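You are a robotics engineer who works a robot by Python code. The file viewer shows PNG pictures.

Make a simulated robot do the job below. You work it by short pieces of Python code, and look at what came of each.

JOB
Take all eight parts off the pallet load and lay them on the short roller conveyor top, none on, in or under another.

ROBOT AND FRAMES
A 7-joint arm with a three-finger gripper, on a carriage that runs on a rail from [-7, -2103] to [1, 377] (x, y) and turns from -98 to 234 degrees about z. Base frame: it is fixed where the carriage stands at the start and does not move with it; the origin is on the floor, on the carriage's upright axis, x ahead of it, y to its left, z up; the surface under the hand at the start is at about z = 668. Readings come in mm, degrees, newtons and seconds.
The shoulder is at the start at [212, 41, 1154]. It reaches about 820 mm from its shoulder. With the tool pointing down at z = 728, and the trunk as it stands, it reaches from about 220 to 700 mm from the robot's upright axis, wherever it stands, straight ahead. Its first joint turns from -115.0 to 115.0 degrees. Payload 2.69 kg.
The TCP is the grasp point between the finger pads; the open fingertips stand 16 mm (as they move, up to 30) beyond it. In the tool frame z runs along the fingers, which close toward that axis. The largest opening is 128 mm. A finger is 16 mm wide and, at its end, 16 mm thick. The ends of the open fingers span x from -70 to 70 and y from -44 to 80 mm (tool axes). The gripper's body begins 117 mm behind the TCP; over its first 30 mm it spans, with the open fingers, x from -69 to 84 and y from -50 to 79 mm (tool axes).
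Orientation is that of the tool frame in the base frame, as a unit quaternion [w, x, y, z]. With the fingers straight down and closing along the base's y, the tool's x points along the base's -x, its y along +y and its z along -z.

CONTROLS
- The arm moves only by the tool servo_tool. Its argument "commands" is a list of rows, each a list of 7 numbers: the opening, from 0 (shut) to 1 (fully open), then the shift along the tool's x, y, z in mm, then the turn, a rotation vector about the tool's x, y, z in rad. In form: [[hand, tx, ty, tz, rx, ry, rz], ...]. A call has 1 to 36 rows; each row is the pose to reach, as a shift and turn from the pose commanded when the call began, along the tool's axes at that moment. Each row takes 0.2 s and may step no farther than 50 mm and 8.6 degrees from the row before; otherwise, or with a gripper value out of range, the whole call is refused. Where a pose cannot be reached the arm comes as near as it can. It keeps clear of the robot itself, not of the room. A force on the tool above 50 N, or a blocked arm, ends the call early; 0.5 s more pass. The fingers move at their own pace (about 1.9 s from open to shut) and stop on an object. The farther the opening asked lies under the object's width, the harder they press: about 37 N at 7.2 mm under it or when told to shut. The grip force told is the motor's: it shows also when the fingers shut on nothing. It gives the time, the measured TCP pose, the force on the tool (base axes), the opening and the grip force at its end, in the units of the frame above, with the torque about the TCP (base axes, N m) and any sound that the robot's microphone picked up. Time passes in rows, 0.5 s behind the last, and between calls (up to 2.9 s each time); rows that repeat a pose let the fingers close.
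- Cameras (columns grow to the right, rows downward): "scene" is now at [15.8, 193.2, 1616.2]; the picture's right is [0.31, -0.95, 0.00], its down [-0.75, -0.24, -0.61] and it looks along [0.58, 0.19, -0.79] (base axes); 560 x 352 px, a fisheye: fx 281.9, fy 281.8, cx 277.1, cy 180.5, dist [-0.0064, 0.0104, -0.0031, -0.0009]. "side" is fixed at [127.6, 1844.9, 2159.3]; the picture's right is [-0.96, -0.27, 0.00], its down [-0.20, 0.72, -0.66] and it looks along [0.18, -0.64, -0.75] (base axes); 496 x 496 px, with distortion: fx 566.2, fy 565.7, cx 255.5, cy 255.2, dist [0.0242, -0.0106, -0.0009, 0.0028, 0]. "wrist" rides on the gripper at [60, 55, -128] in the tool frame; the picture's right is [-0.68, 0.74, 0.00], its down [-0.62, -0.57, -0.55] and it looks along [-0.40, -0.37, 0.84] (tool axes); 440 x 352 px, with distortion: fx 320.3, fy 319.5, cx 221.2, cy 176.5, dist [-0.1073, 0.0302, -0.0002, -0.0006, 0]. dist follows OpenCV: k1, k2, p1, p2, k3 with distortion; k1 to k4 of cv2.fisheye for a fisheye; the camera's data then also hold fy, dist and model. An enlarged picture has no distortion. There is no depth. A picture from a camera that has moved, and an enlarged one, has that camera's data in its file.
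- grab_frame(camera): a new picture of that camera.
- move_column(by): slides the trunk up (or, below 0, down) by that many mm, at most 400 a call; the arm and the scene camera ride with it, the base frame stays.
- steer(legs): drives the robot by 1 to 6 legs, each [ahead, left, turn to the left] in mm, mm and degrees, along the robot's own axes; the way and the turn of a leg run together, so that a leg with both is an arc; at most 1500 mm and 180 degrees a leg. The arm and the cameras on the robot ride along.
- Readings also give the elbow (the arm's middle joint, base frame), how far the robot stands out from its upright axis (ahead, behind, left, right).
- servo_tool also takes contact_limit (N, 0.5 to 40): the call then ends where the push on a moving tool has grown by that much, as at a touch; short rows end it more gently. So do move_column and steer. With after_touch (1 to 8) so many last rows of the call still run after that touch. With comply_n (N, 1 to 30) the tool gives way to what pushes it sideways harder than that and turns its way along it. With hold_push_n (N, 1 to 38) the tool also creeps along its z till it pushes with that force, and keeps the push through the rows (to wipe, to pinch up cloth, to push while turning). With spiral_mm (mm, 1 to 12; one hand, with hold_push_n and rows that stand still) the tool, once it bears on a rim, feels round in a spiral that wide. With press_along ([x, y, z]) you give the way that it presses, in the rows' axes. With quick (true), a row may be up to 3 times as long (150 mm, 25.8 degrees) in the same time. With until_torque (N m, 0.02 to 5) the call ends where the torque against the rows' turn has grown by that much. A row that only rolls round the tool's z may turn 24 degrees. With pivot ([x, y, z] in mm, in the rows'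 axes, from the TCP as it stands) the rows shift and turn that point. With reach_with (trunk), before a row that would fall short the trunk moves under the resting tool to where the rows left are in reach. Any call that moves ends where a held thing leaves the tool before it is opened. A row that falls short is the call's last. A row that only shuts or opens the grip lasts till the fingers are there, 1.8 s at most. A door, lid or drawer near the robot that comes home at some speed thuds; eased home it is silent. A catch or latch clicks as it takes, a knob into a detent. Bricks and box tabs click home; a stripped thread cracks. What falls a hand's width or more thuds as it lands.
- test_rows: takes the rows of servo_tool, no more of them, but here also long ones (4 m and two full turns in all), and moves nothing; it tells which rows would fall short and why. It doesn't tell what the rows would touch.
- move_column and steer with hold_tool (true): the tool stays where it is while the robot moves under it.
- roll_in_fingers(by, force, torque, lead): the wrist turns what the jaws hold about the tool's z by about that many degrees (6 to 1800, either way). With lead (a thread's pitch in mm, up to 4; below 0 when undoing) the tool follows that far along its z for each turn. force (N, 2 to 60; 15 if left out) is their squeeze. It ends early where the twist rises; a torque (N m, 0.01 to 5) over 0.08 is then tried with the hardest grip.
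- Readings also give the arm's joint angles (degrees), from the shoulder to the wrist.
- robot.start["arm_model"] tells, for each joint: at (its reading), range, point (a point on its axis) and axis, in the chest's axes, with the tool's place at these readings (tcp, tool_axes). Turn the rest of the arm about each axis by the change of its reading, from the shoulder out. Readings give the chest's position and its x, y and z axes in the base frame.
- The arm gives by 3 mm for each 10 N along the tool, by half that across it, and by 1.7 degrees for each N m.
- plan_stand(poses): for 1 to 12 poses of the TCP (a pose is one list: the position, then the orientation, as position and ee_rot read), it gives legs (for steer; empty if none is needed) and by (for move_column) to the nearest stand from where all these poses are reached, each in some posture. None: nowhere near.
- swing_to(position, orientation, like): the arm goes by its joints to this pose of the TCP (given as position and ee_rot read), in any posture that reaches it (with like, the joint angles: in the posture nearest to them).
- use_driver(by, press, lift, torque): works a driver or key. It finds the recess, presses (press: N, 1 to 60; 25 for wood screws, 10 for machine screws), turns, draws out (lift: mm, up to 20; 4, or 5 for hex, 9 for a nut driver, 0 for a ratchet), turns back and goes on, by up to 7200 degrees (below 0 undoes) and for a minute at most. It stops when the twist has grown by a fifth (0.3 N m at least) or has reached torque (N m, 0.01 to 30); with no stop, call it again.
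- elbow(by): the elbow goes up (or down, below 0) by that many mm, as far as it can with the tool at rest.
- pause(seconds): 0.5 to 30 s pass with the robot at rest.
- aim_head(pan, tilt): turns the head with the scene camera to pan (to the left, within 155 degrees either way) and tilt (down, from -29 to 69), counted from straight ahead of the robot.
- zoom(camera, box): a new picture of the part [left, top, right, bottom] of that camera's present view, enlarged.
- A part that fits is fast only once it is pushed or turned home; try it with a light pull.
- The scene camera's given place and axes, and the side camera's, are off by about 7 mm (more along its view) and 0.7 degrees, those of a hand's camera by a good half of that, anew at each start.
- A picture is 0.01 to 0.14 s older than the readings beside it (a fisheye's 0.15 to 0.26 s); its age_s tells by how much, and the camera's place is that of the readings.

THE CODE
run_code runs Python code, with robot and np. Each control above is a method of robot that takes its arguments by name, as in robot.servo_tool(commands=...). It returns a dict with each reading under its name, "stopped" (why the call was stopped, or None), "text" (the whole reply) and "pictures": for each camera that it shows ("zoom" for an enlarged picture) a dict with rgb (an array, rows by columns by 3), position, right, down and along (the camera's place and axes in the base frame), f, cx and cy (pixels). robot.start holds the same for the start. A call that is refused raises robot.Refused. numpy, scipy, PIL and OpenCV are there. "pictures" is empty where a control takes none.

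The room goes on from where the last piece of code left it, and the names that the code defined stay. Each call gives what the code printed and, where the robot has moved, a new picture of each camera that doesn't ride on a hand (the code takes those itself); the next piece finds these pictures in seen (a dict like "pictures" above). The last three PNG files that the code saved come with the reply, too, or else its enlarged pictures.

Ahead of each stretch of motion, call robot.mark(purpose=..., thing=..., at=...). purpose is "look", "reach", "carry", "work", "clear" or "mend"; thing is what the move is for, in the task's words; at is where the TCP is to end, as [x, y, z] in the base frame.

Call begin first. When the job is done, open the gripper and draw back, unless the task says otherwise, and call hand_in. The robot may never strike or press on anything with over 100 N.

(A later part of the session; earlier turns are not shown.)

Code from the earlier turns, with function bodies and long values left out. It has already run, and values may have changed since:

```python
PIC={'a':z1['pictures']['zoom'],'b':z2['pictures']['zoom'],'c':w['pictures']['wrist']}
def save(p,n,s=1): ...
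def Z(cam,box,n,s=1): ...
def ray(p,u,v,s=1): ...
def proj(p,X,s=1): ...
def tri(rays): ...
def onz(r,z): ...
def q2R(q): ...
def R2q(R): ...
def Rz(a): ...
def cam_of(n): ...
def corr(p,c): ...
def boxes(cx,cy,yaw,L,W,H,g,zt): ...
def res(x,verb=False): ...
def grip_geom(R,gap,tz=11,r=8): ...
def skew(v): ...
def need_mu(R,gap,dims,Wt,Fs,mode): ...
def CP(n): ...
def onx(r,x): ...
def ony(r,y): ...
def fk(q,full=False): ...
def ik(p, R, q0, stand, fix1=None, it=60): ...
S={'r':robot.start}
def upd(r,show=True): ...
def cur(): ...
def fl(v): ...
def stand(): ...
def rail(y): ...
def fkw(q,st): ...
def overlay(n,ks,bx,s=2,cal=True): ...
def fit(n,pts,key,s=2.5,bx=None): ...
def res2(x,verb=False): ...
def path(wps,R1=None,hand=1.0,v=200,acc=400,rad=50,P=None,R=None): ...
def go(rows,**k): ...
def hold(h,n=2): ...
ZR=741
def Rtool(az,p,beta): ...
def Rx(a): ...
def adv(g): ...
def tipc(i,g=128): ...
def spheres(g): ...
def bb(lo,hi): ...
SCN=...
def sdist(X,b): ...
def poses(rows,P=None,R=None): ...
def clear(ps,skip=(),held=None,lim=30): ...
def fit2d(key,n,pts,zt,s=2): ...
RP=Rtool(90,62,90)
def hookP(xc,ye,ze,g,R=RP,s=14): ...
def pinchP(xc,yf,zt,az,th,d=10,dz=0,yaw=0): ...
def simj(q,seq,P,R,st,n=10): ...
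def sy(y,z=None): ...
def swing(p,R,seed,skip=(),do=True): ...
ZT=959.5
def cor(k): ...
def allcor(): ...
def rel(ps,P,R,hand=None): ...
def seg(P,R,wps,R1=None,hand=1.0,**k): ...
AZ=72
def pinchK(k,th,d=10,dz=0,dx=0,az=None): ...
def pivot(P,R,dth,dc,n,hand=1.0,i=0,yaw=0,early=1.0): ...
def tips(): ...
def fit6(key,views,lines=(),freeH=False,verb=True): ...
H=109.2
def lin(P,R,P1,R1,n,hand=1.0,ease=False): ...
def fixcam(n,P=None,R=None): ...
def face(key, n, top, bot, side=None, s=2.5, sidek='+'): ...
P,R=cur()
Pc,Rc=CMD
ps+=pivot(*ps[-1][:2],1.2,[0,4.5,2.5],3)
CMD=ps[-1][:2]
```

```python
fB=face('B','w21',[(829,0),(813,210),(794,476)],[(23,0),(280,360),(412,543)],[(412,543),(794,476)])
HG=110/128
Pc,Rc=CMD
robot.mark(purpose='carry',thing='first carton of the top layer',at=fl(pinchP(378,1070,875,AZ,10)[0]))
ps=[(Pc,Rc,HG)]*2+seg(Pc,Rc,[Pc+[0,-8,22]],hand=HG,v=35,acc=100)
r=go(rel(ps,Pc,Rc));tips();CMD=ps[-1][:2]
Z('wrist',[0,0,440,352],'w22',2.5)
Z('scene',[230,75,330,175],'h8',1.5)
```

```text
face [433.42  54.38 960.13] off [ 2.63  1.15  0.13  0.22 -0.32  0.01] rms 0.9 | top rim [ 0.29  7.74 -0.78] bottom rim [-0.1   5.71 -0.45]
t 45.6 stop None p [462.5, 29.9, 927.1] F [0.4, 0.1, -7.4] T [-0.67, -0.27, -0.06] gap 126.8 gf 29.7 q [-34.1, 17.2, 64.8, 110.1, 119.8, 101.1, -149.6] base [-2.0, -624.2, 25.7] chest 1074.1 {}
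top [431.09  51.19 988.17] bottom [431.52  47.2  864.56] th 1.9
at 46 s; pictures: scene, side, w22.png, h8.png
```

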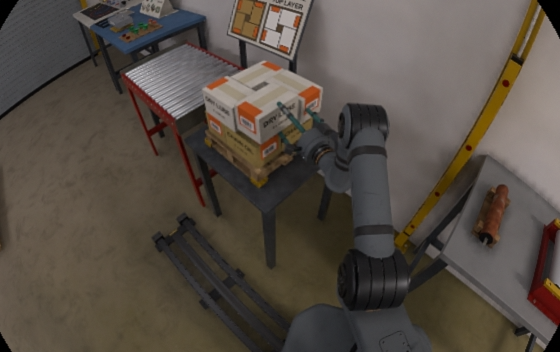

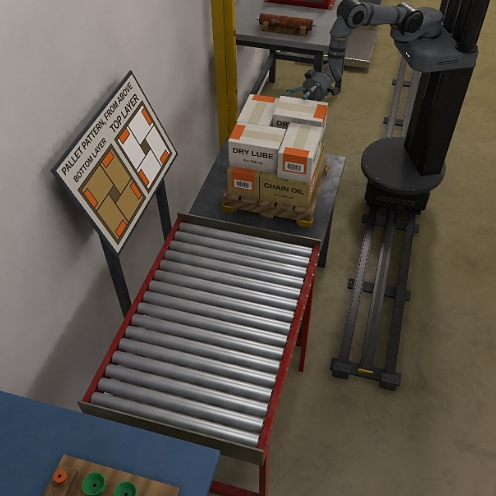

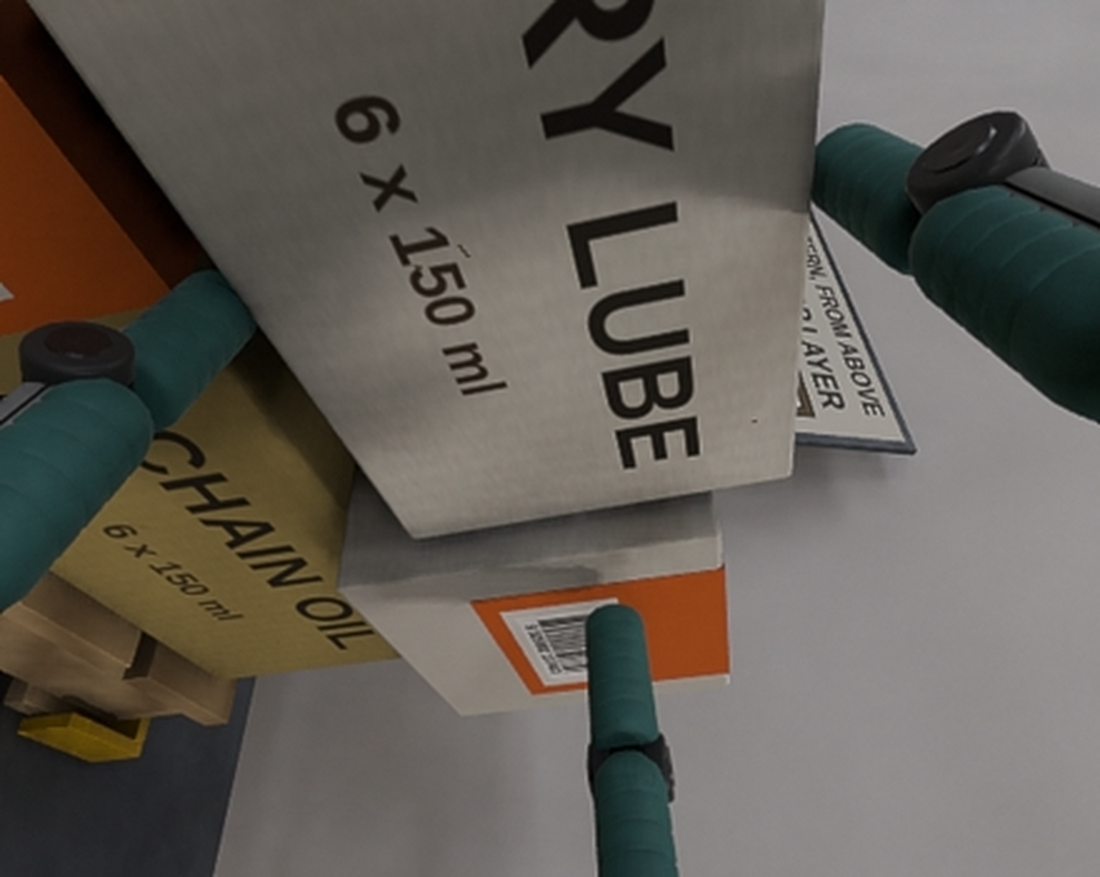

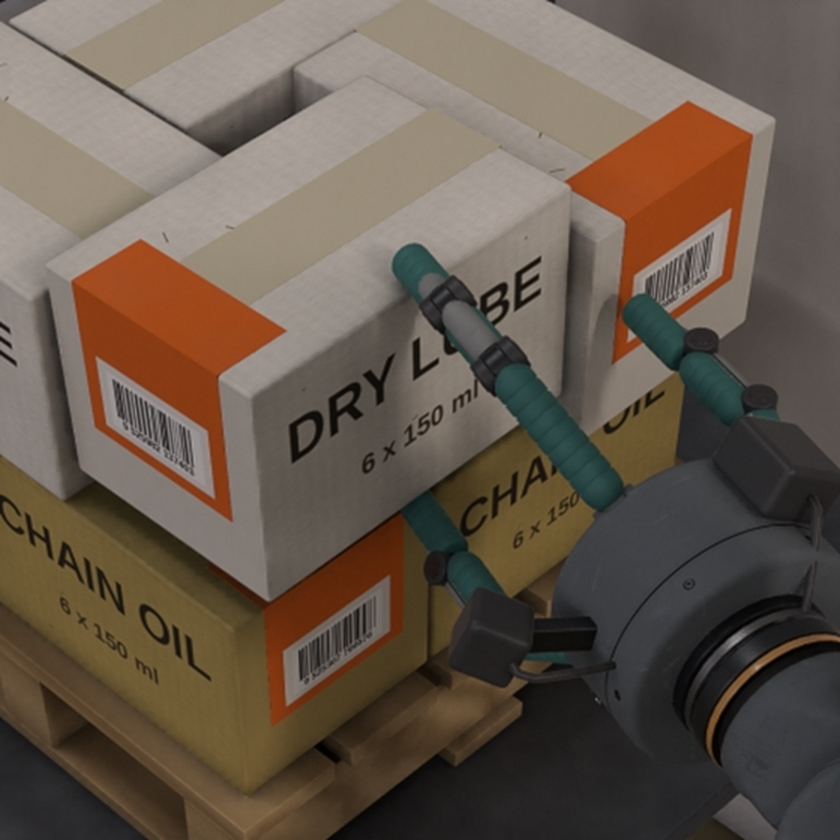

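```python
P,R=cur()
def heldpts(key,f,yaw,P,R,tilt=0):
    s=SCN[key][1];g=np.array([[a*s[0]/2,b*s[1],-c*H] for a in np.linspace(-1,1,7) for b in np.linspace(0,1,7) for c in (0,.5,1) if abs(a)==1 or b in(0,1)])
    return (g@(Rz(yaw)@Rx(-tilt)).T+f-P)@R
HELD=heldpts('B',P+R@tipc(0)+[2,1,-8],-.3,P,R,.8)
rows=path([P+[-8,-5,110],P+[-35,10,140]],hand=HG,v=130,acc=250,rad=30)
print(clear(poses(rows),skip=('B',),held=HELD))
r=go(rows);tips()
def edges(n='wt'):
    p=robot.zoom(camera='wrist',box=[0,0,440,352])['pictures']['zoom'];PIC[n]=p;save(p,n,1.25)
edges()
```

```text
{'A': (3.8, 'held', 0), 'C': (1.9, 'held', 0), 'F': (16.9, 'f2_0', 0), 'G': (23.4, 'held', 0), 'H': (29.6, 'held', 0)}
t 48.5 stop None p [428.8, 40.2, 1068.3] F [-0.1, 0.1, -8.5] T [-0.62, -0.26, -0.01] gap 126.8 gf 30.2 q [-38.0, 17.6, 37.0, 122.0, 129.4, 82.5, -134.8] base [-2.0, -624.2, 25.7] chest 1074.1 {}
top [ 397.83   61.25 1129.68] bottom [ 397.4    57.78 1006.06] th 1.6
at 49 s; pictures: scene, side, wt.png
```

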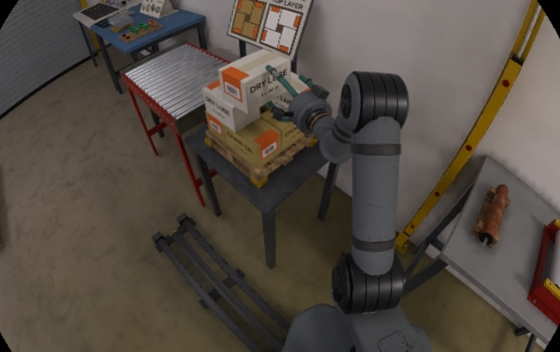

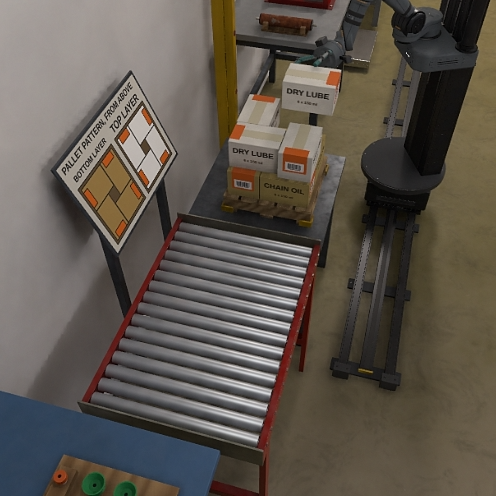

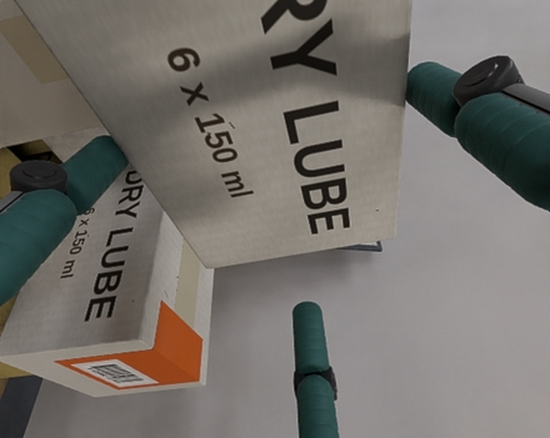

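```python
r=rail(360);tips();edges()
Z('side',[120,200,340,420],'s20',1.6)
```

```text
t 54.1 stop None p [423.1, 1042.4, 1070.4] F [0.0, 0.4, -9.0] T [-0.7, -0.27, 0.01] gap 126.8 gf 30.4 q [-38.0, 17.6, 37.0, 122.1, 129.3, 82.7, -134.9] base [1.0, 376.0, 26.7] chest 1074.5 {}
top [ 391.64 1062.79 1131.75] bottom [ 391.59 1059.66 1008.12] th 1.4
at 54 s; pictures: scene, side, wt.png, s20.png
```

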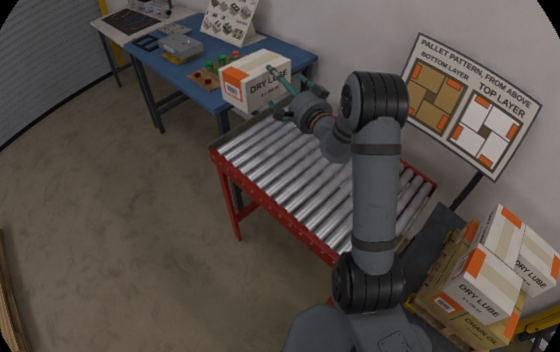

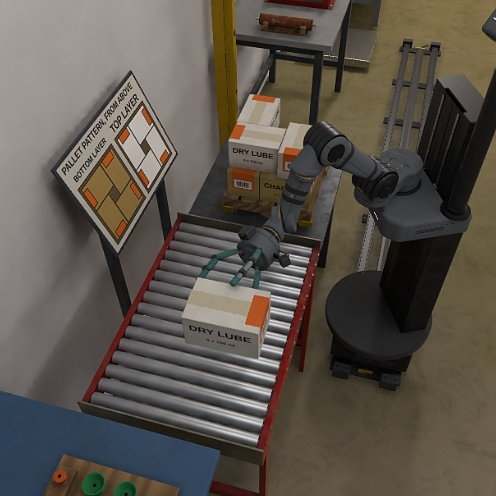

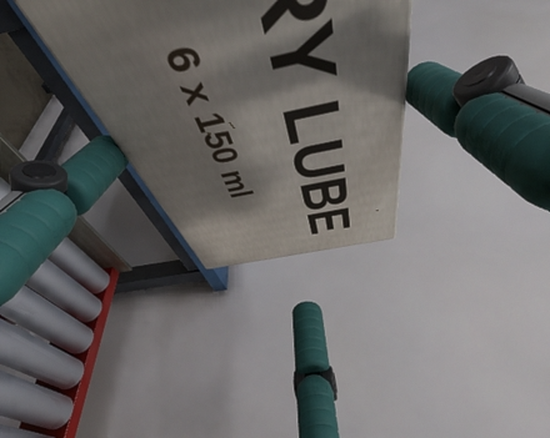

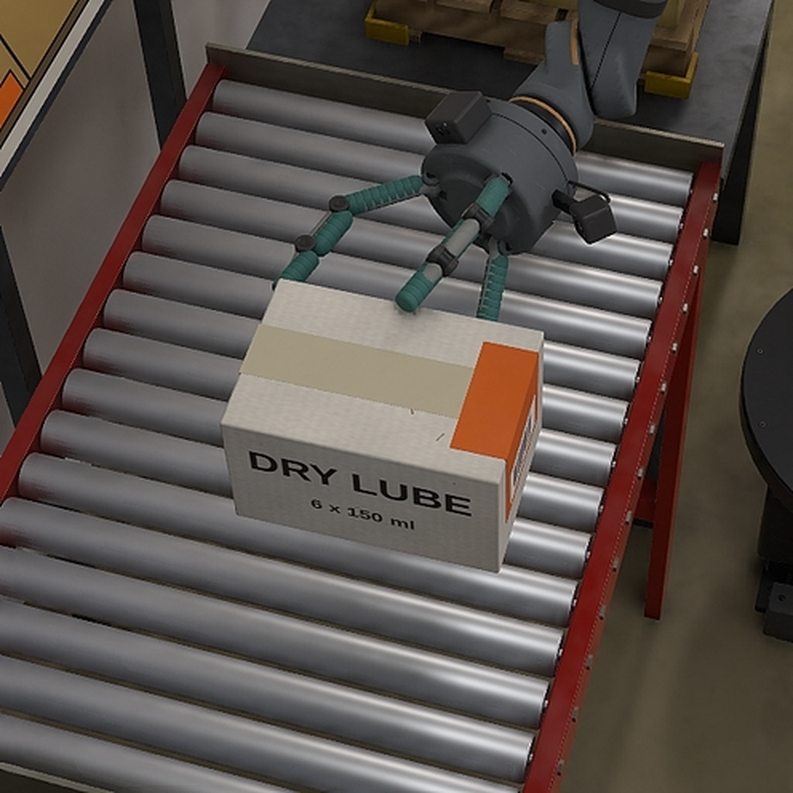

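```python
def placeP(key,xc,yf,alpha,hfar,rel_th=1.0,dtop=8):
    # carton tilted by alpha about its far bottom edge, which lies hfar above the rollers; (xc,yf): middle of its near face once flat
    D=SCN[key][1][1];far=np.array([xc,yf+D,ZR+hfar]);c=far+Rx(-alpha)@[0,-D+dtop-7.6,H+7.3]
    R=Rz(-.4)@Rx(-alpha-rel_th)@Rtool(AZ,0,120);return c-R@tipc(0,126.8),R
pa,Ra=placeP('B',378,1105,11.3,12);pb_,_=placeP('B',378,1105,11.3,-12)
robot.mark(purpose='carry',thing='first carton of the top layer',at=fl((pa+pb_)/2))
rows=path([pa+[0,0,70],pa],Ra,hand=HG,v=150,acc=250,rad=60)
print(clear(poses(rows),skip=('B',),held=HELD))
simj(np.array(S['r']['joint angles']),[('place',pa,Ra,0)],*cur(),stand())
t=robot.test_rows(commands=rows)['text'];print(t)
if t.startswith('every'):
    r=go(rows);tips()
    P,R=cur();print('lowest',(HELD@R.T+P)[:,2].min())
    if not r['stopped']:
        r=go(path([P+[0,0,-24]],hand=HG,v=20,acc=100),contact_limit=3);tips()
        P,R=cur();print('lowest',(HELD@R.T+P)[:,2].min(),clear([(P,R,128)],skip=('B',)))
edges()
def zoomat(cam,X,half,n,s):
    p=robot.grab_frame(camera=cam)['pictures'][cam];u,v=proj(p,X)[0];hh,ww=p['rgb'].shape[:2]
    u=min(max(u,half),ww-half);v=min(max(v,half),hh-half);return Z(cam,[int(u-half),int(v-half),int(u+half),int(v+half)],n,s)
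zoomat('scene',cur()[0]+[-30,20,-20],45,'h9',1.5)
```

```text
{'conv': (11.3, 'held', 11)}
place [ -42.   14.   75.   96.  139.   83. -145.] err 0.0 min j6 83
every row is in reach
t 56.8 stop None p [410.2, 1096.2, 834.5] F [-0.2, -0.5, -7.8] T [-0.63, -0.28, -0.02] gap 126.8 gf 30.6 q [-42.3, 14.9, 74.7, 96.4, 138.6, 82.7, -144.8] base [1.0, 376.2, 26.7] chest 1074.5 {}
top [ 379.28 1128.36  890.88] bottom [ 378.8  1101.92  770.07] th 12.3
lowest 752.6727490230702
t 58.7 stop stopped in row 7: the force on the tool changed by as much as was asked; the commanded pose now lies on the row's line, as far along as the tool got p [408.4, 1097.3, 815.8] F [0.8, 0.1, -6.0] T [-0.22, -0.25, -0.03] gap 126.8 gf 30.7 q [-42.3, 14.7, 78.9, 93.0, 138.2, 84.7, -145.5] base [1.0, 376.1, 26.7] chest 1074.5 {}
top [ 377.52 1128.65  872.66] bottom [ 377.06 1104.12  751.45] th 11.4
lowest 736.0051376496841 {'conv': (-1.1, 'kn2_33', 0)}
at 59 s; pictures: scene, side, wt.png, h9.png
```

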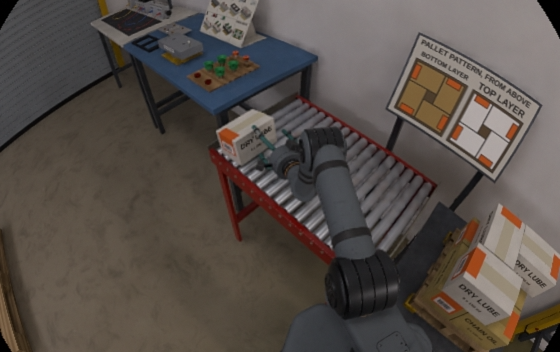

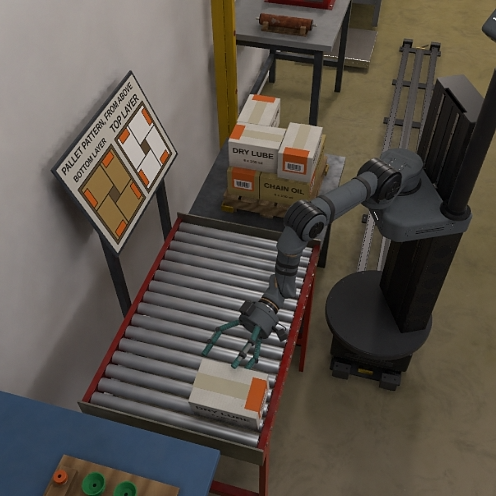

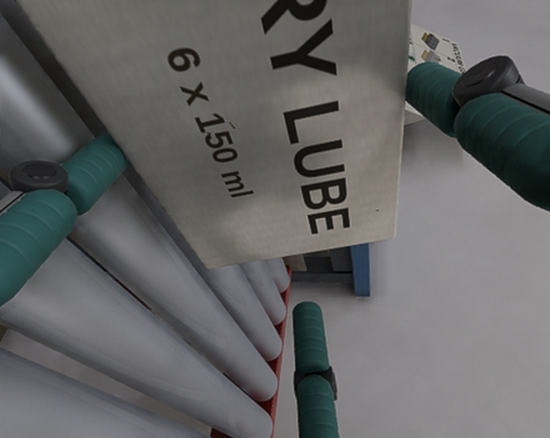

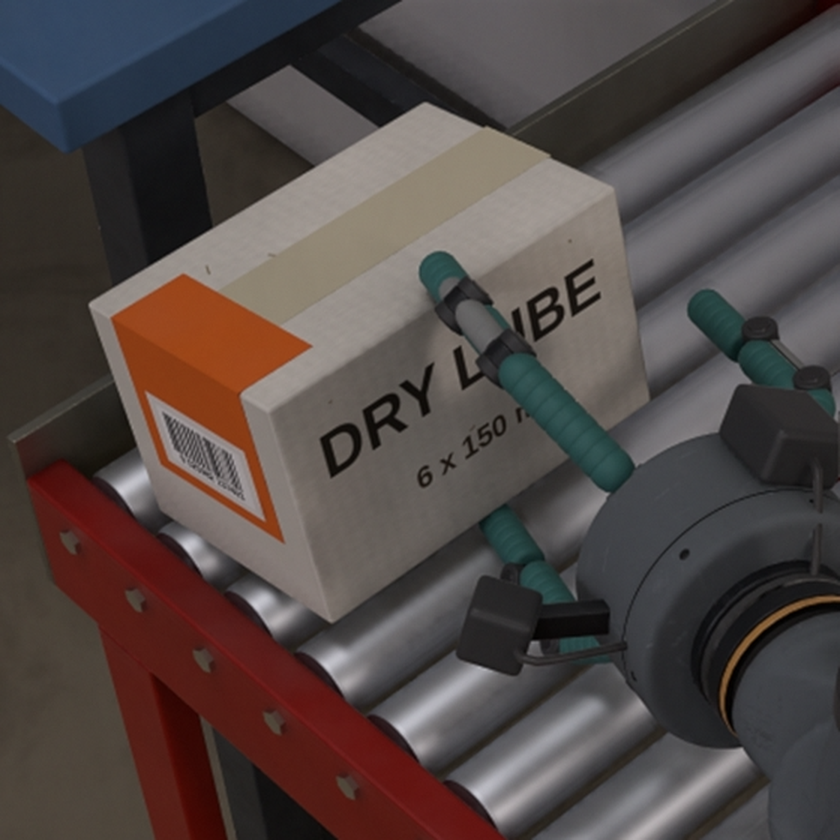

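```python
P,R=cur()
robot.mark(purpose='clear',thing='first carton of the top layer',at=fl(P+[0,-12,0]))
ps=[(P,R,1.0)]+pivot(P,R,7,[0,0,-3],8)
r=go(rel(ps,P,R));tips();print(r['text'][-300:]);CMD=ps[-1][:2]
edges();zoomat('scene',cur()[0]+[-30,20,-20],45,'h9',1.5)
```

```text
t 61.8 stop None p [409.5, 1089.9, 816.0] F [0.3, 0.4, 0.2] T [0.02, 0.02, -0.01] gap 127.9 gf 0.0 q [-42.6, 14.9, 72.5, 97.3, 142.6, 72.9, -143.4] base [1.0, 376.2, 26.7] chest 1076.6 {}
top [ 378.06 1128.61  868.48] bottom [ 377.98 1087.4   750.87] th 19.3
's z of: [310.0, -30.0]
trunk travel left (down, up): [-691.0, 299.0]
robot x, y, heading: [1.0, 376.2, 26.7]
stands out: [757.0, 1326.0, 519.0, 2451.0]
chest position: [1.4, 374.5, 1076.6]
chest axes: [[0.893, 0.45, -0.0001], [-0.45, 0.893, -0.0001], [0.0, 0.0001, 1.0]]
head pan, tilt: [17.9, 52.4]
at 62 s; pictures: scene, side, wt.png, h9.png
```

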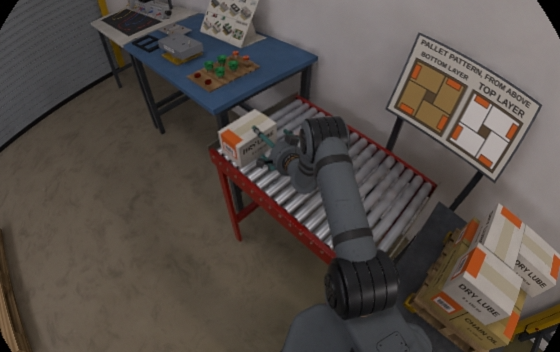

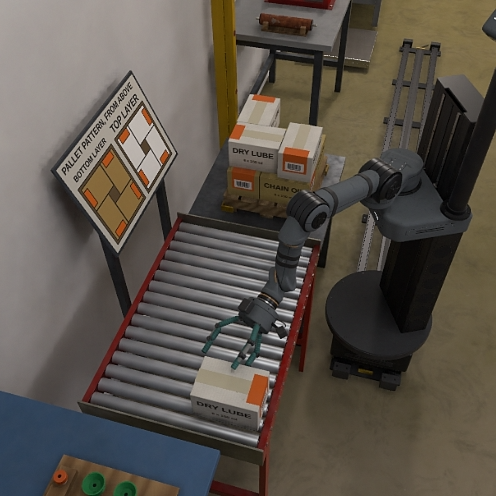

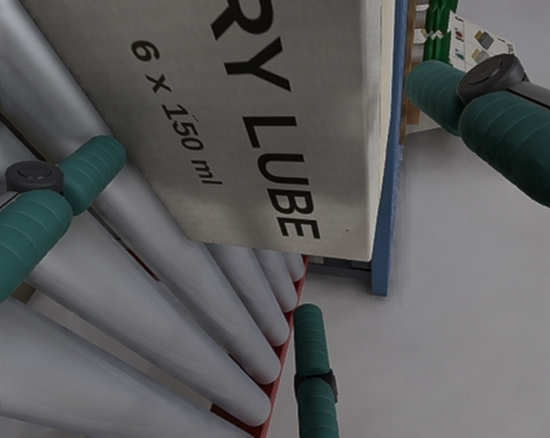

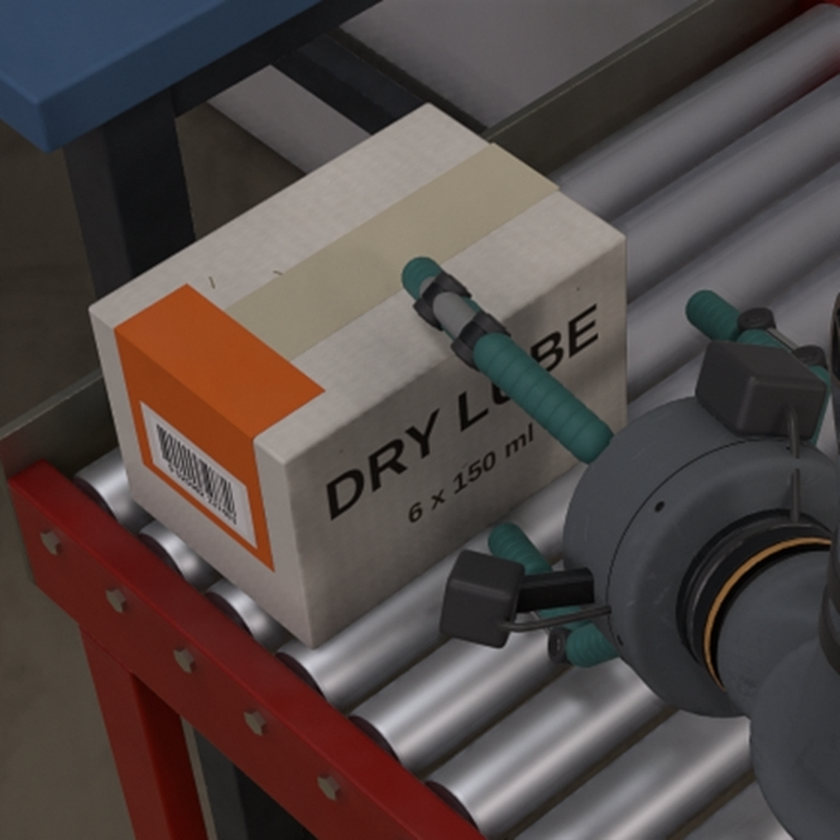

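```python
SCN['B']=[np.array([378,1164,738+H/2]),SCN['B'][1],0.]
f,yw,_,_=face('B','wt',[(381,0),(375,260)],[(22,0),(190,241)],[(190,241),(375,260)],s=1.25)
SCN['B']=[f+[0,59,-H/2],SCN['B'][1],yw]
p1,R1=pinchK('C',7,-18,12)
YS=-540
P,R=cur();dy=YS-stand()[1]
top=np.array([p1[0]-20,p1[1]-45-dy,1075])
rows=path([P+[0,-35,45],P+[20,-70,170],top],R1,v=220,acc=400,rad=[30,100])
robot.mark(purpose='clear',thing='first carton of the top layer',at=fl(top))
print(clear(poses(rows)));t=robot.test_rows(commands=rows)['text'];print(t)
assert t.startswith('every')
r=go(rows)
P,R=cur();print(clear([(P+[0,s,0],R,128) for s in np.linspace(0,dy,40)],lim=60))
robot.mark(purpose='reach',thing='second carton of the top layer',at=fl(pinchK('C',1,0)[0]))
r=rail(YS)
P,R=cur()
rows=path([p1+[-5,-30,25],p1],R1,v=160,acc=300,rad=40);c=clear(poses(rows));print(c)
assert all(v[0]>10 for v in c.values())
r=go(rows);tips()
Z('wrist',[0,0,440,352],'w23',2.5)
```

```text
face [ 375.8  1106.79  853.52] off [-2.2   1.79  6.32 -0.03 -0.41  0.29] rms 1.28 | top rim [ 4.82 26.33  4.91] bottom rim [ 4.77 -9.59 11.6 ]
{'B': (12.8, 'f0_0', 0), 'conv': (7.5, 'f2_0', 0)}
every row is in reach
t 64.9 stop None p [596.9, 865.8, 1074.0] F [0.0, -0.1, -0.2] T [0.01, 0.04, 0.01] gap 127.9 gf 0.1 q [-11.7, 21.5, 35.8, 112.0, 94.3, 78.5, -115.6] base [1.0, 376.2, 26.7] chest 1076.6 {}
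{'D': (36.4, 'kn2_33', 22), 'C': (36.4, 'kn2_33', 27)}
t 69.8 stop None p [584.9, -35.1, 1074.5] F [-0.2, 0.1, 0.6] T [0.0, 0.01, 0.01] gap 127.9 gf 0.0 q [-11.8, 21.5, 35.8, 112.0, 94.5, 78.4, -115.6] base [-5.1, -538.2, 27.5] chest 1074.4 {}
{'C': (18.9, 'f0_0', 7)}
t 71.8 stop None p [616.8, -10.1, 919.9] F [0.0, 0.1, 0.6] T [0.0, 0.0, -0.02] gap 127.9 gf 0.1 q [-12.6, 20.0, 65.9, 94.8, 99.5, 85.7, -131.0] base [-5.2, -538.5, 27.5] chest 1074.0 {}
top [584.82  15.49 979.6 ] bottom [584.98   0.99 855.82] th 6.7
at 72 s; pictures: scene, side, w23.png
```

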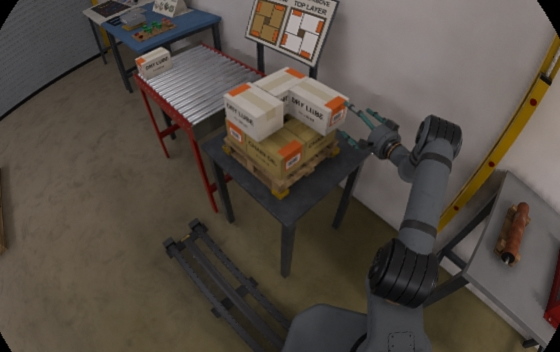

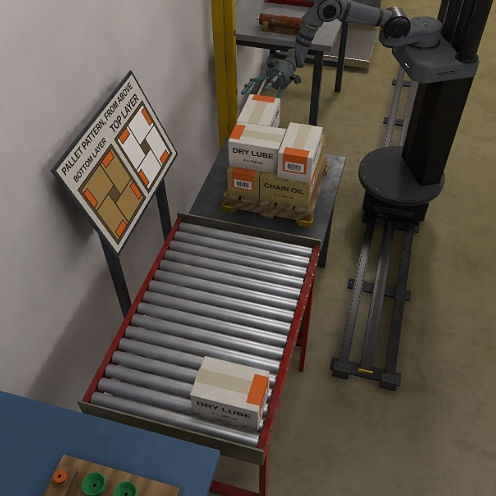

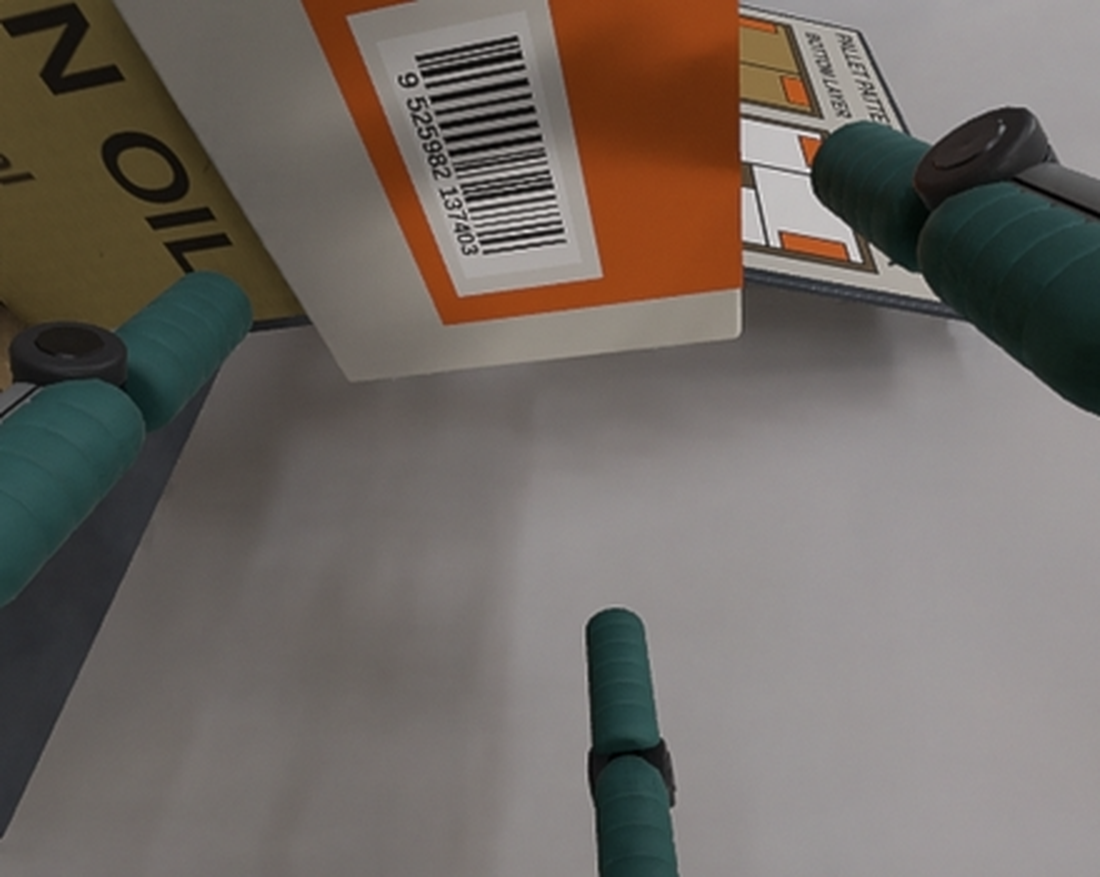

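```python
ZR=743
fC=face('C','w23',[(738,0),(742,290)],[(112,0),(351,381)],[(351,381),(738,338)])
def insert(f,yw,dx=-1.5,press=15,dtop=6.0,walk=4.0):
    P,R=cur()
    # rim of the upper finger dtop over the edge, just touching, hand pitched 6.3 degrees
    p0,R0_=pinchP(f[0]+dx,f[1],f[2],AZ,6.3,dtop-6.7,0.8,yw)
    ps=seg(P,R,[p0+[0,0,5]],R0_,v=45,acc=150)
    ps+=[(p0+[0,0,.5],R0_,1.0)]
    ps+=pivot(p0,R0_,-1,[0,3,-press],4,yaw=yw)
    ps+=pivot(*ps[-1][:2],-5.2,[0,0,-1],5,yaw=yw)
    ps+=pivot(*ps[-1][:2],-.6,[0,0,press-3.5],3,yaw=yw)
    ps+=pivot(*ps[-1][:2],1.2,[0,walk,2.5],2,yaw=yw)
    r=go(rel(ps,P,R));tips();S['cmd']=ps[-1][:2];return r
r=insert(fC[0],fC[1])
Z('wrist',[0,0,440,352],'w24',2)
```

```text
face [584.25  36.86 961.98] off [ 0.2  -1.83  1.98  0.17  0.1   0.09] rms 0.32 | top rim [  2.8  -14.76   8.79] bottom rim [  2.78 -27.4   10.1 ]
t 76.2 stop None p [615.0, 22.9, 906.4] F [-0.5, -4.9, -3.5] T [0.25, 0.14, 0.11] gap 128.4 gf 0.8 q [-14.4, 18.1, 74.8, 85.3, 102.4, 91.1, -131.7] base [-5.2, -538.5, 27.5] chest 1073.9 {}
top [583.05  41.83 968.81] bottom [582.66  40.4  843.77] th 0.7
at 76 s; pictures: scene, side, w24.png
```

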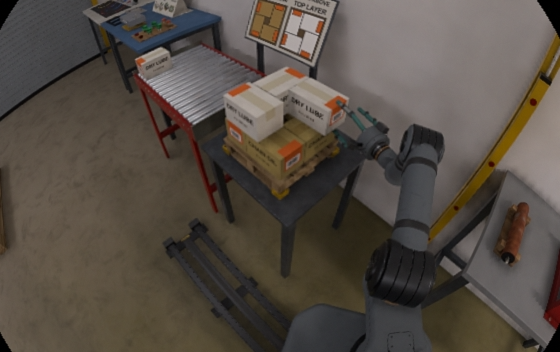

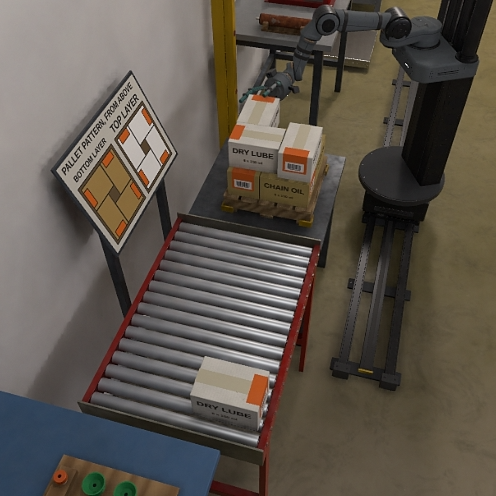

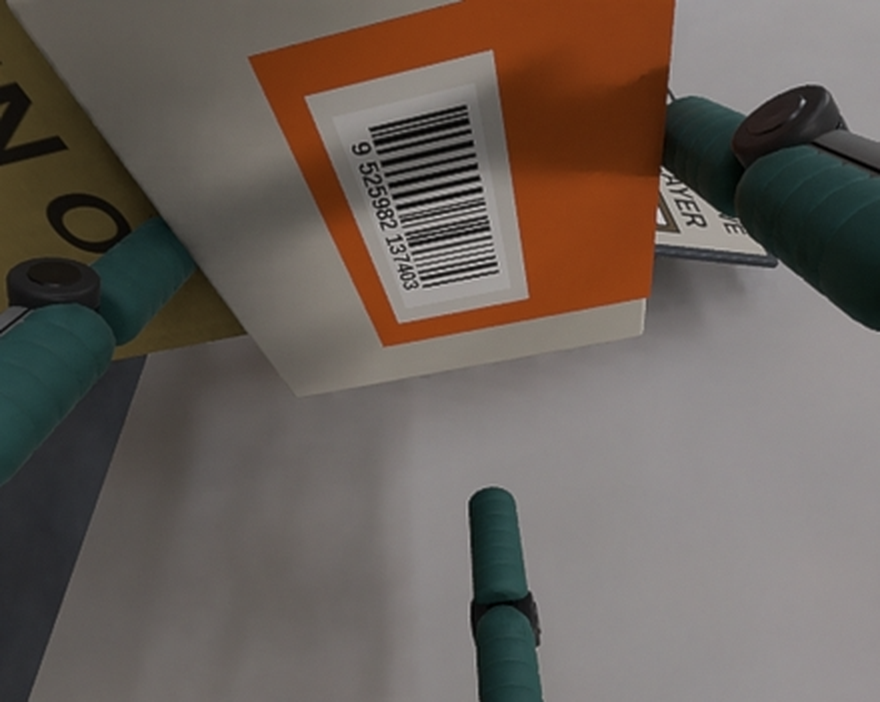

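```python
fC=face('C','w24',[(677,0),(648,298)],[(6,0),(299,396)],[(299,396),(642,334)],s=2)
def lift(key,ff,wps,v=130):
    f,yw,e0,e2=ff;P,R=cur();S['held']=heldpts(key,f,yw,P,R);S['dtop']=e0[1];S['rel']=np.degrees((e0[1]-e2[1])/H);S['dx']=(e0[0]+e2[0])/2-2.5
    S['Rrel']=Rz(yw).T@R;S['prel']=Rz(yw).T@(P-f)
    Pc,Rc=S['cmd']
    ps=[(Pc,Rc,HG)]*2+seg(Pc,Rc,[Pc+w for w in wps],hand=HG,v=v,acc=150,rad=40)
    print(clear(ps,skip=(key,),held=S['held']))
    r=go(rel(ps,Pc,Rc));tips();return r
assert fC[2][1]>5 and fC[3][1]>5
robot.mark(purpose='carry',thing='second carton of the top layer',at=fl(placeP('C',688,845,7,0)[0]))
r=lift('C',fC,[[0,-14,45],[15,-70,165]]);edges()
```

```text
face [586.58  38.18 962.49] off [ 2.52 -0.52  2.49  0.87 -0.08  0.03] rms 0.62 | top rim [-0.9  11.22 -1.77] bottom rim [-1.27  9.99 -1.61]
{'D': (0.3, 'held', 1), 'G': (2.3, 'held', 0), 'H': (2.3, 'held', 1)}
t 80.5 stop None p [628.5, -43.0, 1069.9] F [-0.4, 1.0, -7.7] T [-0.84, -0.22, 0.03] gap 127.0 gf 30.0 q [-10.7, 22.7, 44.8, 102.0, 93.5, 84.9, -116.0] base [-5.2, -538.5, 27.5] chest 1074.8 {}
top [ 597.21  -22.86 1131.53] bottom [ 596.71  -25.54 1007.71] th 1.2
at 81 s; pictures: scene, side, wt.png
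```

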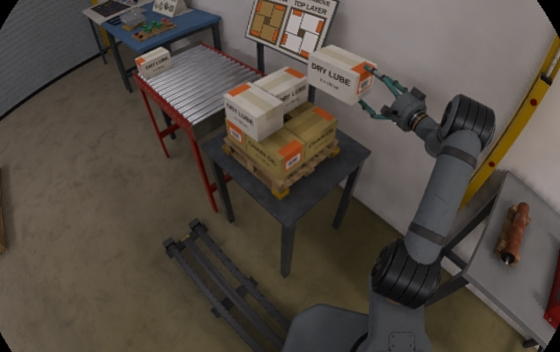

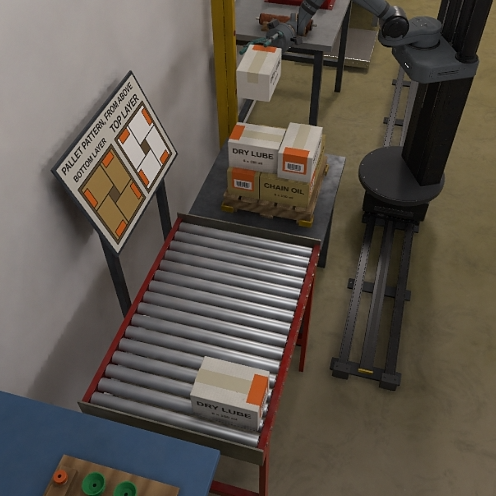

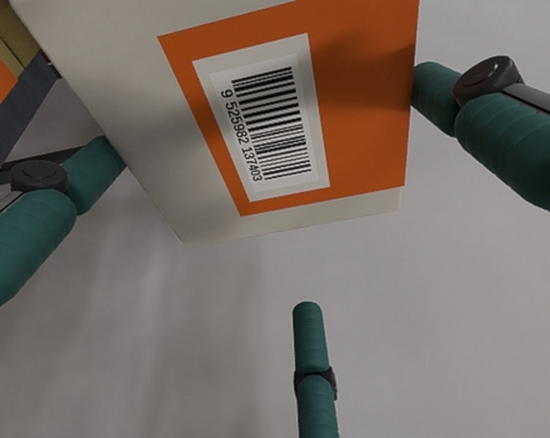

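```python
def placeQ(key,xc,yf,alpha,hfar):
    D=SCN[key][1][1];Q=Rz(-.25)@Rx(-alpha)
    return np.array([xc,yf+D,ZR+hfar])+Q@(np.array([0,-D-1.5,H])+S['prel']),Q@S['Rrel']
def carry(key,y):
    P,R=cur();dy=y-stand()[1];c=clear([(P+[0,s,0],R,128) for s in np.linspace(0,dy,50)],skip=(key,),held=S['held'],lim=50);print(c)
    assert all(v[0]>18 for v in c.values())
    r=rail(y);assert r['force'][2]<-5 and r['gripper_force']>20
def setdown(key,xc,yf,alpha,via=None):
    pa,Ra=placeQ(key,xc,yf,alpha,9)
    robot.mark(purpose='carry',thing=S['thing'],at=fl(pa-[0,0,10]))
    P,R=cur()
    rows=path((via or [])+[pa+[0,0,min(70,max(20,P[2]-pa[2]))],pa],Ra,hand=HG,v=170,acc=250,rad=60)
    c=clear(poses(rows),skip=(key,),held=S['held']);print(c);assert all(v[0]>5 for v in c.values())
    t=robot.test_rows(commands=rows+rel([(pa-[0,0,20],Ra,HG)],P,R))['text'];print(t);assert t.startswith('every')
    r=go(rows);assert not r['stopped']
    P,R=cur();r=go(path([P+[0,0,-20]],hand=HG,v=20,acc=100),contact_limit=3);tips()
    P,R=cur();print('lowest',(S['held']@R.T+P)[:,2].min())
    SCN[key]=[np.array([xc,yf+SCN[key][1][1]/2,ZR+H/2]),SCN[key][1],0.]
S['thing']='second carton of the top layer'
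carry('C',372)
setdown('C',686,845,7.2)
edges();zoomat('scene',cur()[0]+[-30,40,-20],45,'h9',1.3)
```

```text
{'D': (30.4, 'kn2_33', 15)}
t 85.6 stop None p [642.5, 851.0, 1070.8] F [-0.7, -0.3, -7.6] T [-0.88, -0.25, 0.01] gap 127.0 gf 30.1 q [-10.7, 22.7, 44.9, 102.0, 93.6, 85.0, -116.1] base [0.3, 368.6, 26.6] chest 1075.0 {}
{'conv': (10.7, 'kn2_33', 10)}
every row is in reach
t 88.3 stop None p [713.0, 834.9, 827.6] F [0.8, 0.6, -7.6] T [-0.86, -0.22, 0.0] gap 127.0 gf 29.7 q [-1.9, 15.0, 89.2, 58.6, 92.2, 78.9, -115.4] base [0.3, 368.7, 26.6] chest 1075.0 {}
t 90.0 stop stopped in row 6: the force on the tool changed by as much as was asked; the commanded pose now lies on the row's line, as far along as the tool got p [712.7, 836.3, 813.7] F [-0.1, 0.9, -5.9] T [-0.43, -0.27, 0.05] gap 127.0 gf 29.1 q [-1.2, 14.0, 93.4, 53.9, 92.6, 79.8, -115.1] base [0.3, 368.7, 26.6] chest 1075.0 {}
top [682.01 862.72 873.22] bottom [681.24 848.8  750.16] th 6.5
lowest 741.1622135061812
at 90 s; pictures: scene, side, wt.png, h9.png
```

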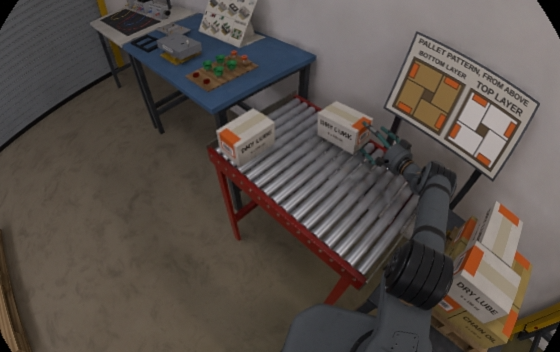

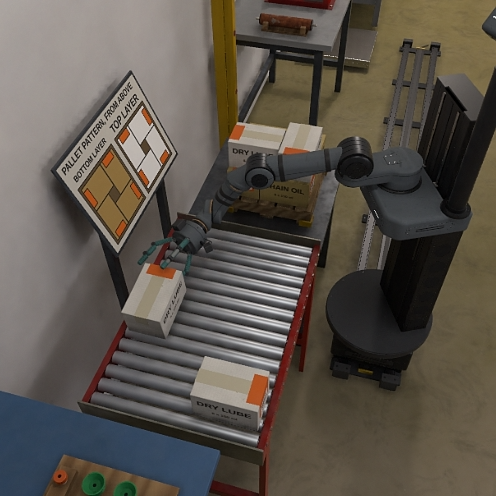

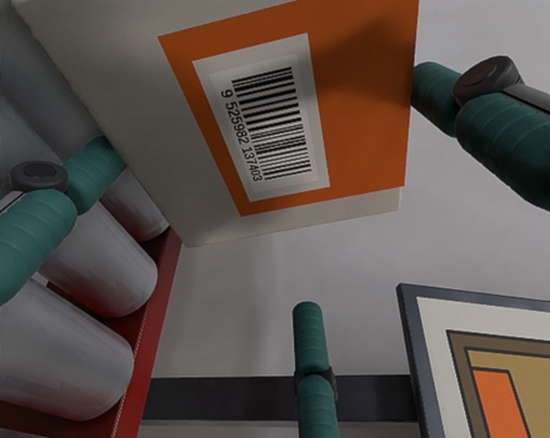

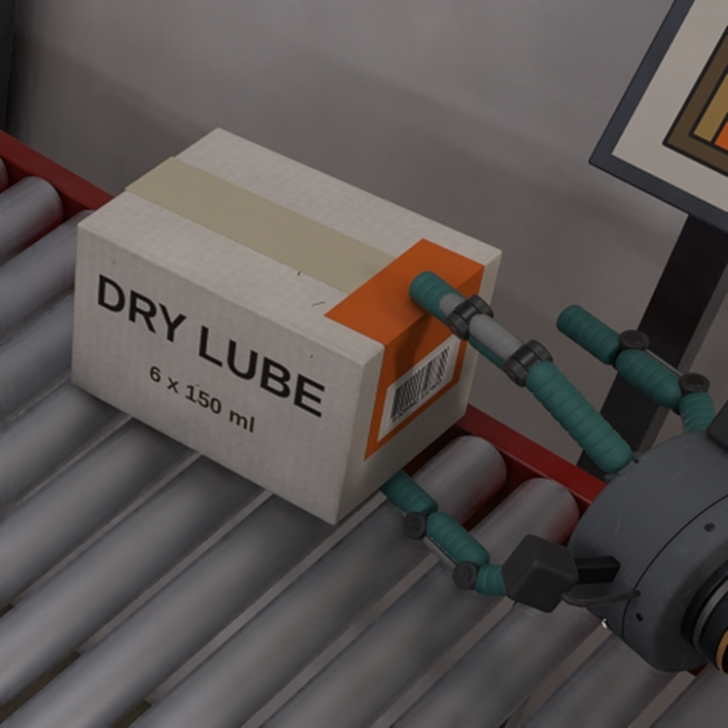

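```python
def release(key,top,Rn,hand=1.0,dth=8.5,dz=-1):
    P,R=cur()
    robot.mark(purpose='clear',thing=S['thing'],at=fl(top))
    ps=[(P,R,1.0)]+pivot(P,R,dth,[0,0,dz],9)
    r=go(rel(ps,P,R));tips()
    assert np.linalg.norm(r['force'])<3.5 and not r['stopped'],'not free'
    P,R=cur()
    rows=path([P+[0,-28,40],P+[0,-35,min(170,top[2]-P[2])],top],Rn,v=220,acc=400,rad=[30,90])
    for i,row in enumerate(rows):
        if i>4: row[0]=float(hand)
    c=clear(poses(rows));print(c);assert all(v[0]>3 for v in c.values())
    t=robot.test_rows(commands=rows)['text'];print(t);assert t.startswith('every')
    go(rows)
def ride(y):
    P,R=cur();dy=y-stand()[1];c=clear([(P+[0,s,0],R,S['r']['finger_gap']) for s in np.linspace(0,dy*1.03,50)],lim=60);print(c)
    assert all(v[0]>18 for v in c.values());rail(y)
GP=84
ph=hookP(548,346,ZT+.5,GP)
release('C',ph+[0,stand()[1]+170,55],RP,hand=GP/128)
robot.mark(purpose='reach',thing='far edge of the third carton',at=fl(ph))
ride(-170)
Z('side',[100,70,370,440],'s21',2)
```

```text
t 92.3 stop None p [712.1, 825.4, 822.6] F [-3.0, -7.3, 8.6] T [0.89, 0.24, 0.33] gap 128.3 gf 1.2 q [-3.1, 16.9, 84.3, 64.4, 91.6, 73.0, -115.2] base [0.3, 368.7, 26.6] chest 1074.3 {}
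top [680.77 859.17 878.69] bottom [680.45 829.11 757.39] th 13.9
Traceback (most recent call last):
  File "code47", line 20, in <module>
    release('C',ph+[0,stand()[1]+170,55],RP,hand=GP/128)
    ~~~~~~~^^^^^^^^^^^^^^^^^^^^^^^^^^^^^^^^^^^^^^^^^^^^^
  File "code47", line 7, in release
    assert np.linalg.norm(r['force'])<3.5 and not r['stopped'],'not free'
           ^^^^^^^^^^^^^^^^^^^^^^^^^^^^^^^^^^^^^^^^^^^^^^^^^^^
AssertionError: not free
at 92 s; pictures: scene, side
```

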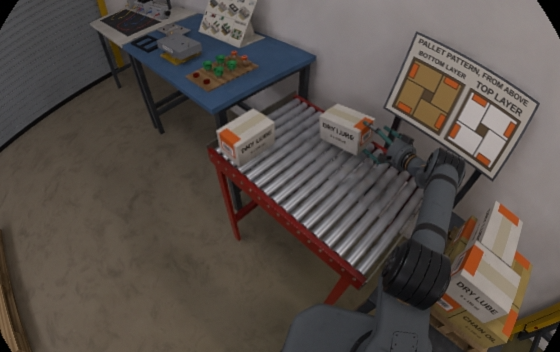

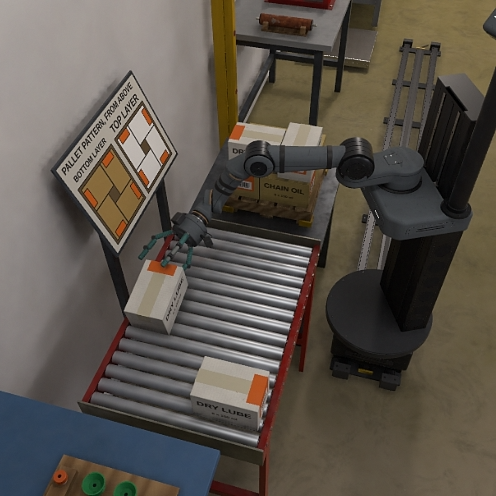

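```python
Z('wrist',[0,0,440,352],'w25',2);zoomat('scene',cur()[0]+[-30,40,-20],45,'h9',1.5)
```

```text
at 95 s; pictures: w25.png, h9.png
```

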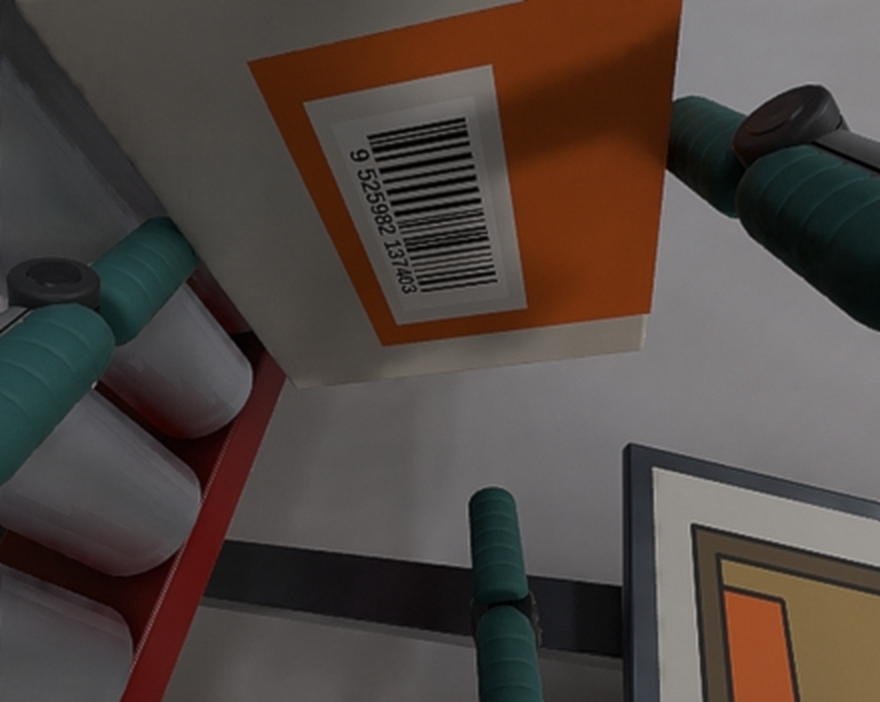

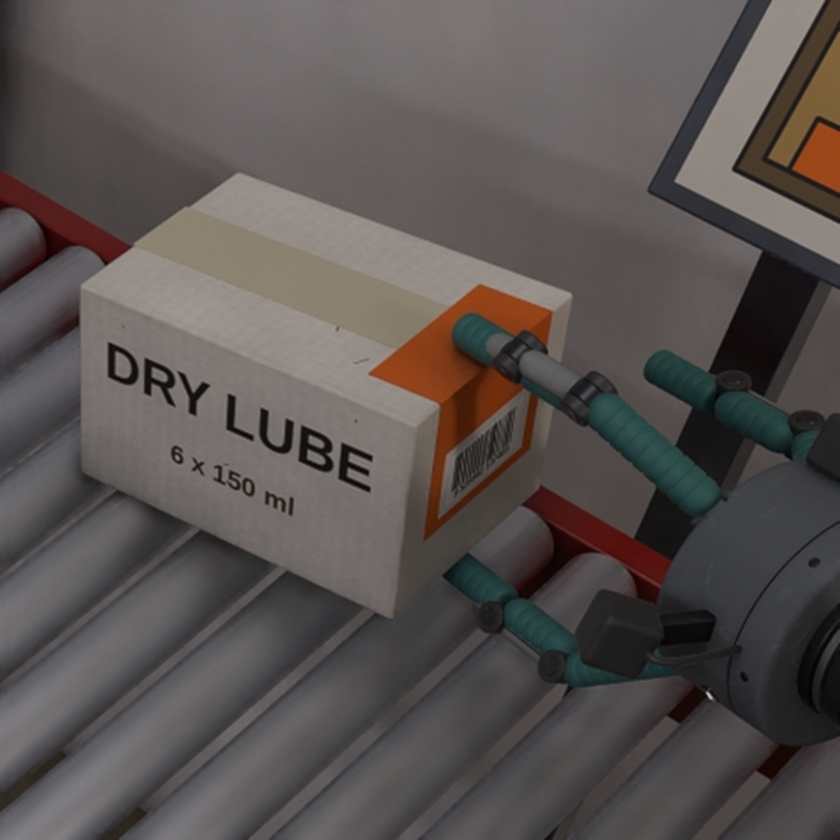

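```python
P,R=cur()
ps=pivot(P,R,5,[0,-1,0],6)
r=go(rel(ps,P,R));tips()
edges();zoomat('scene',cur()[0]+[-30,40,-20],45,'h9',1.3)
```

```text
t 98.4 stop None p [710.8, 822.7, 825.9] F [0.0, 2.2, 5.2] T [1.48, 0.19, -0.09] gap 128.3 gf 1.0 q [-3.8, 17.6, 80.1, 68.1, 90.8, 68.4, -113.3] base [0.3, 368.7, 26.6] chest 1074.3 {}
top [679.57 860.5  879.41] bottom [679.   821.57 760.67] th 18.2
at 98 s; pictures: scene, side, wt.png, h9.png
```

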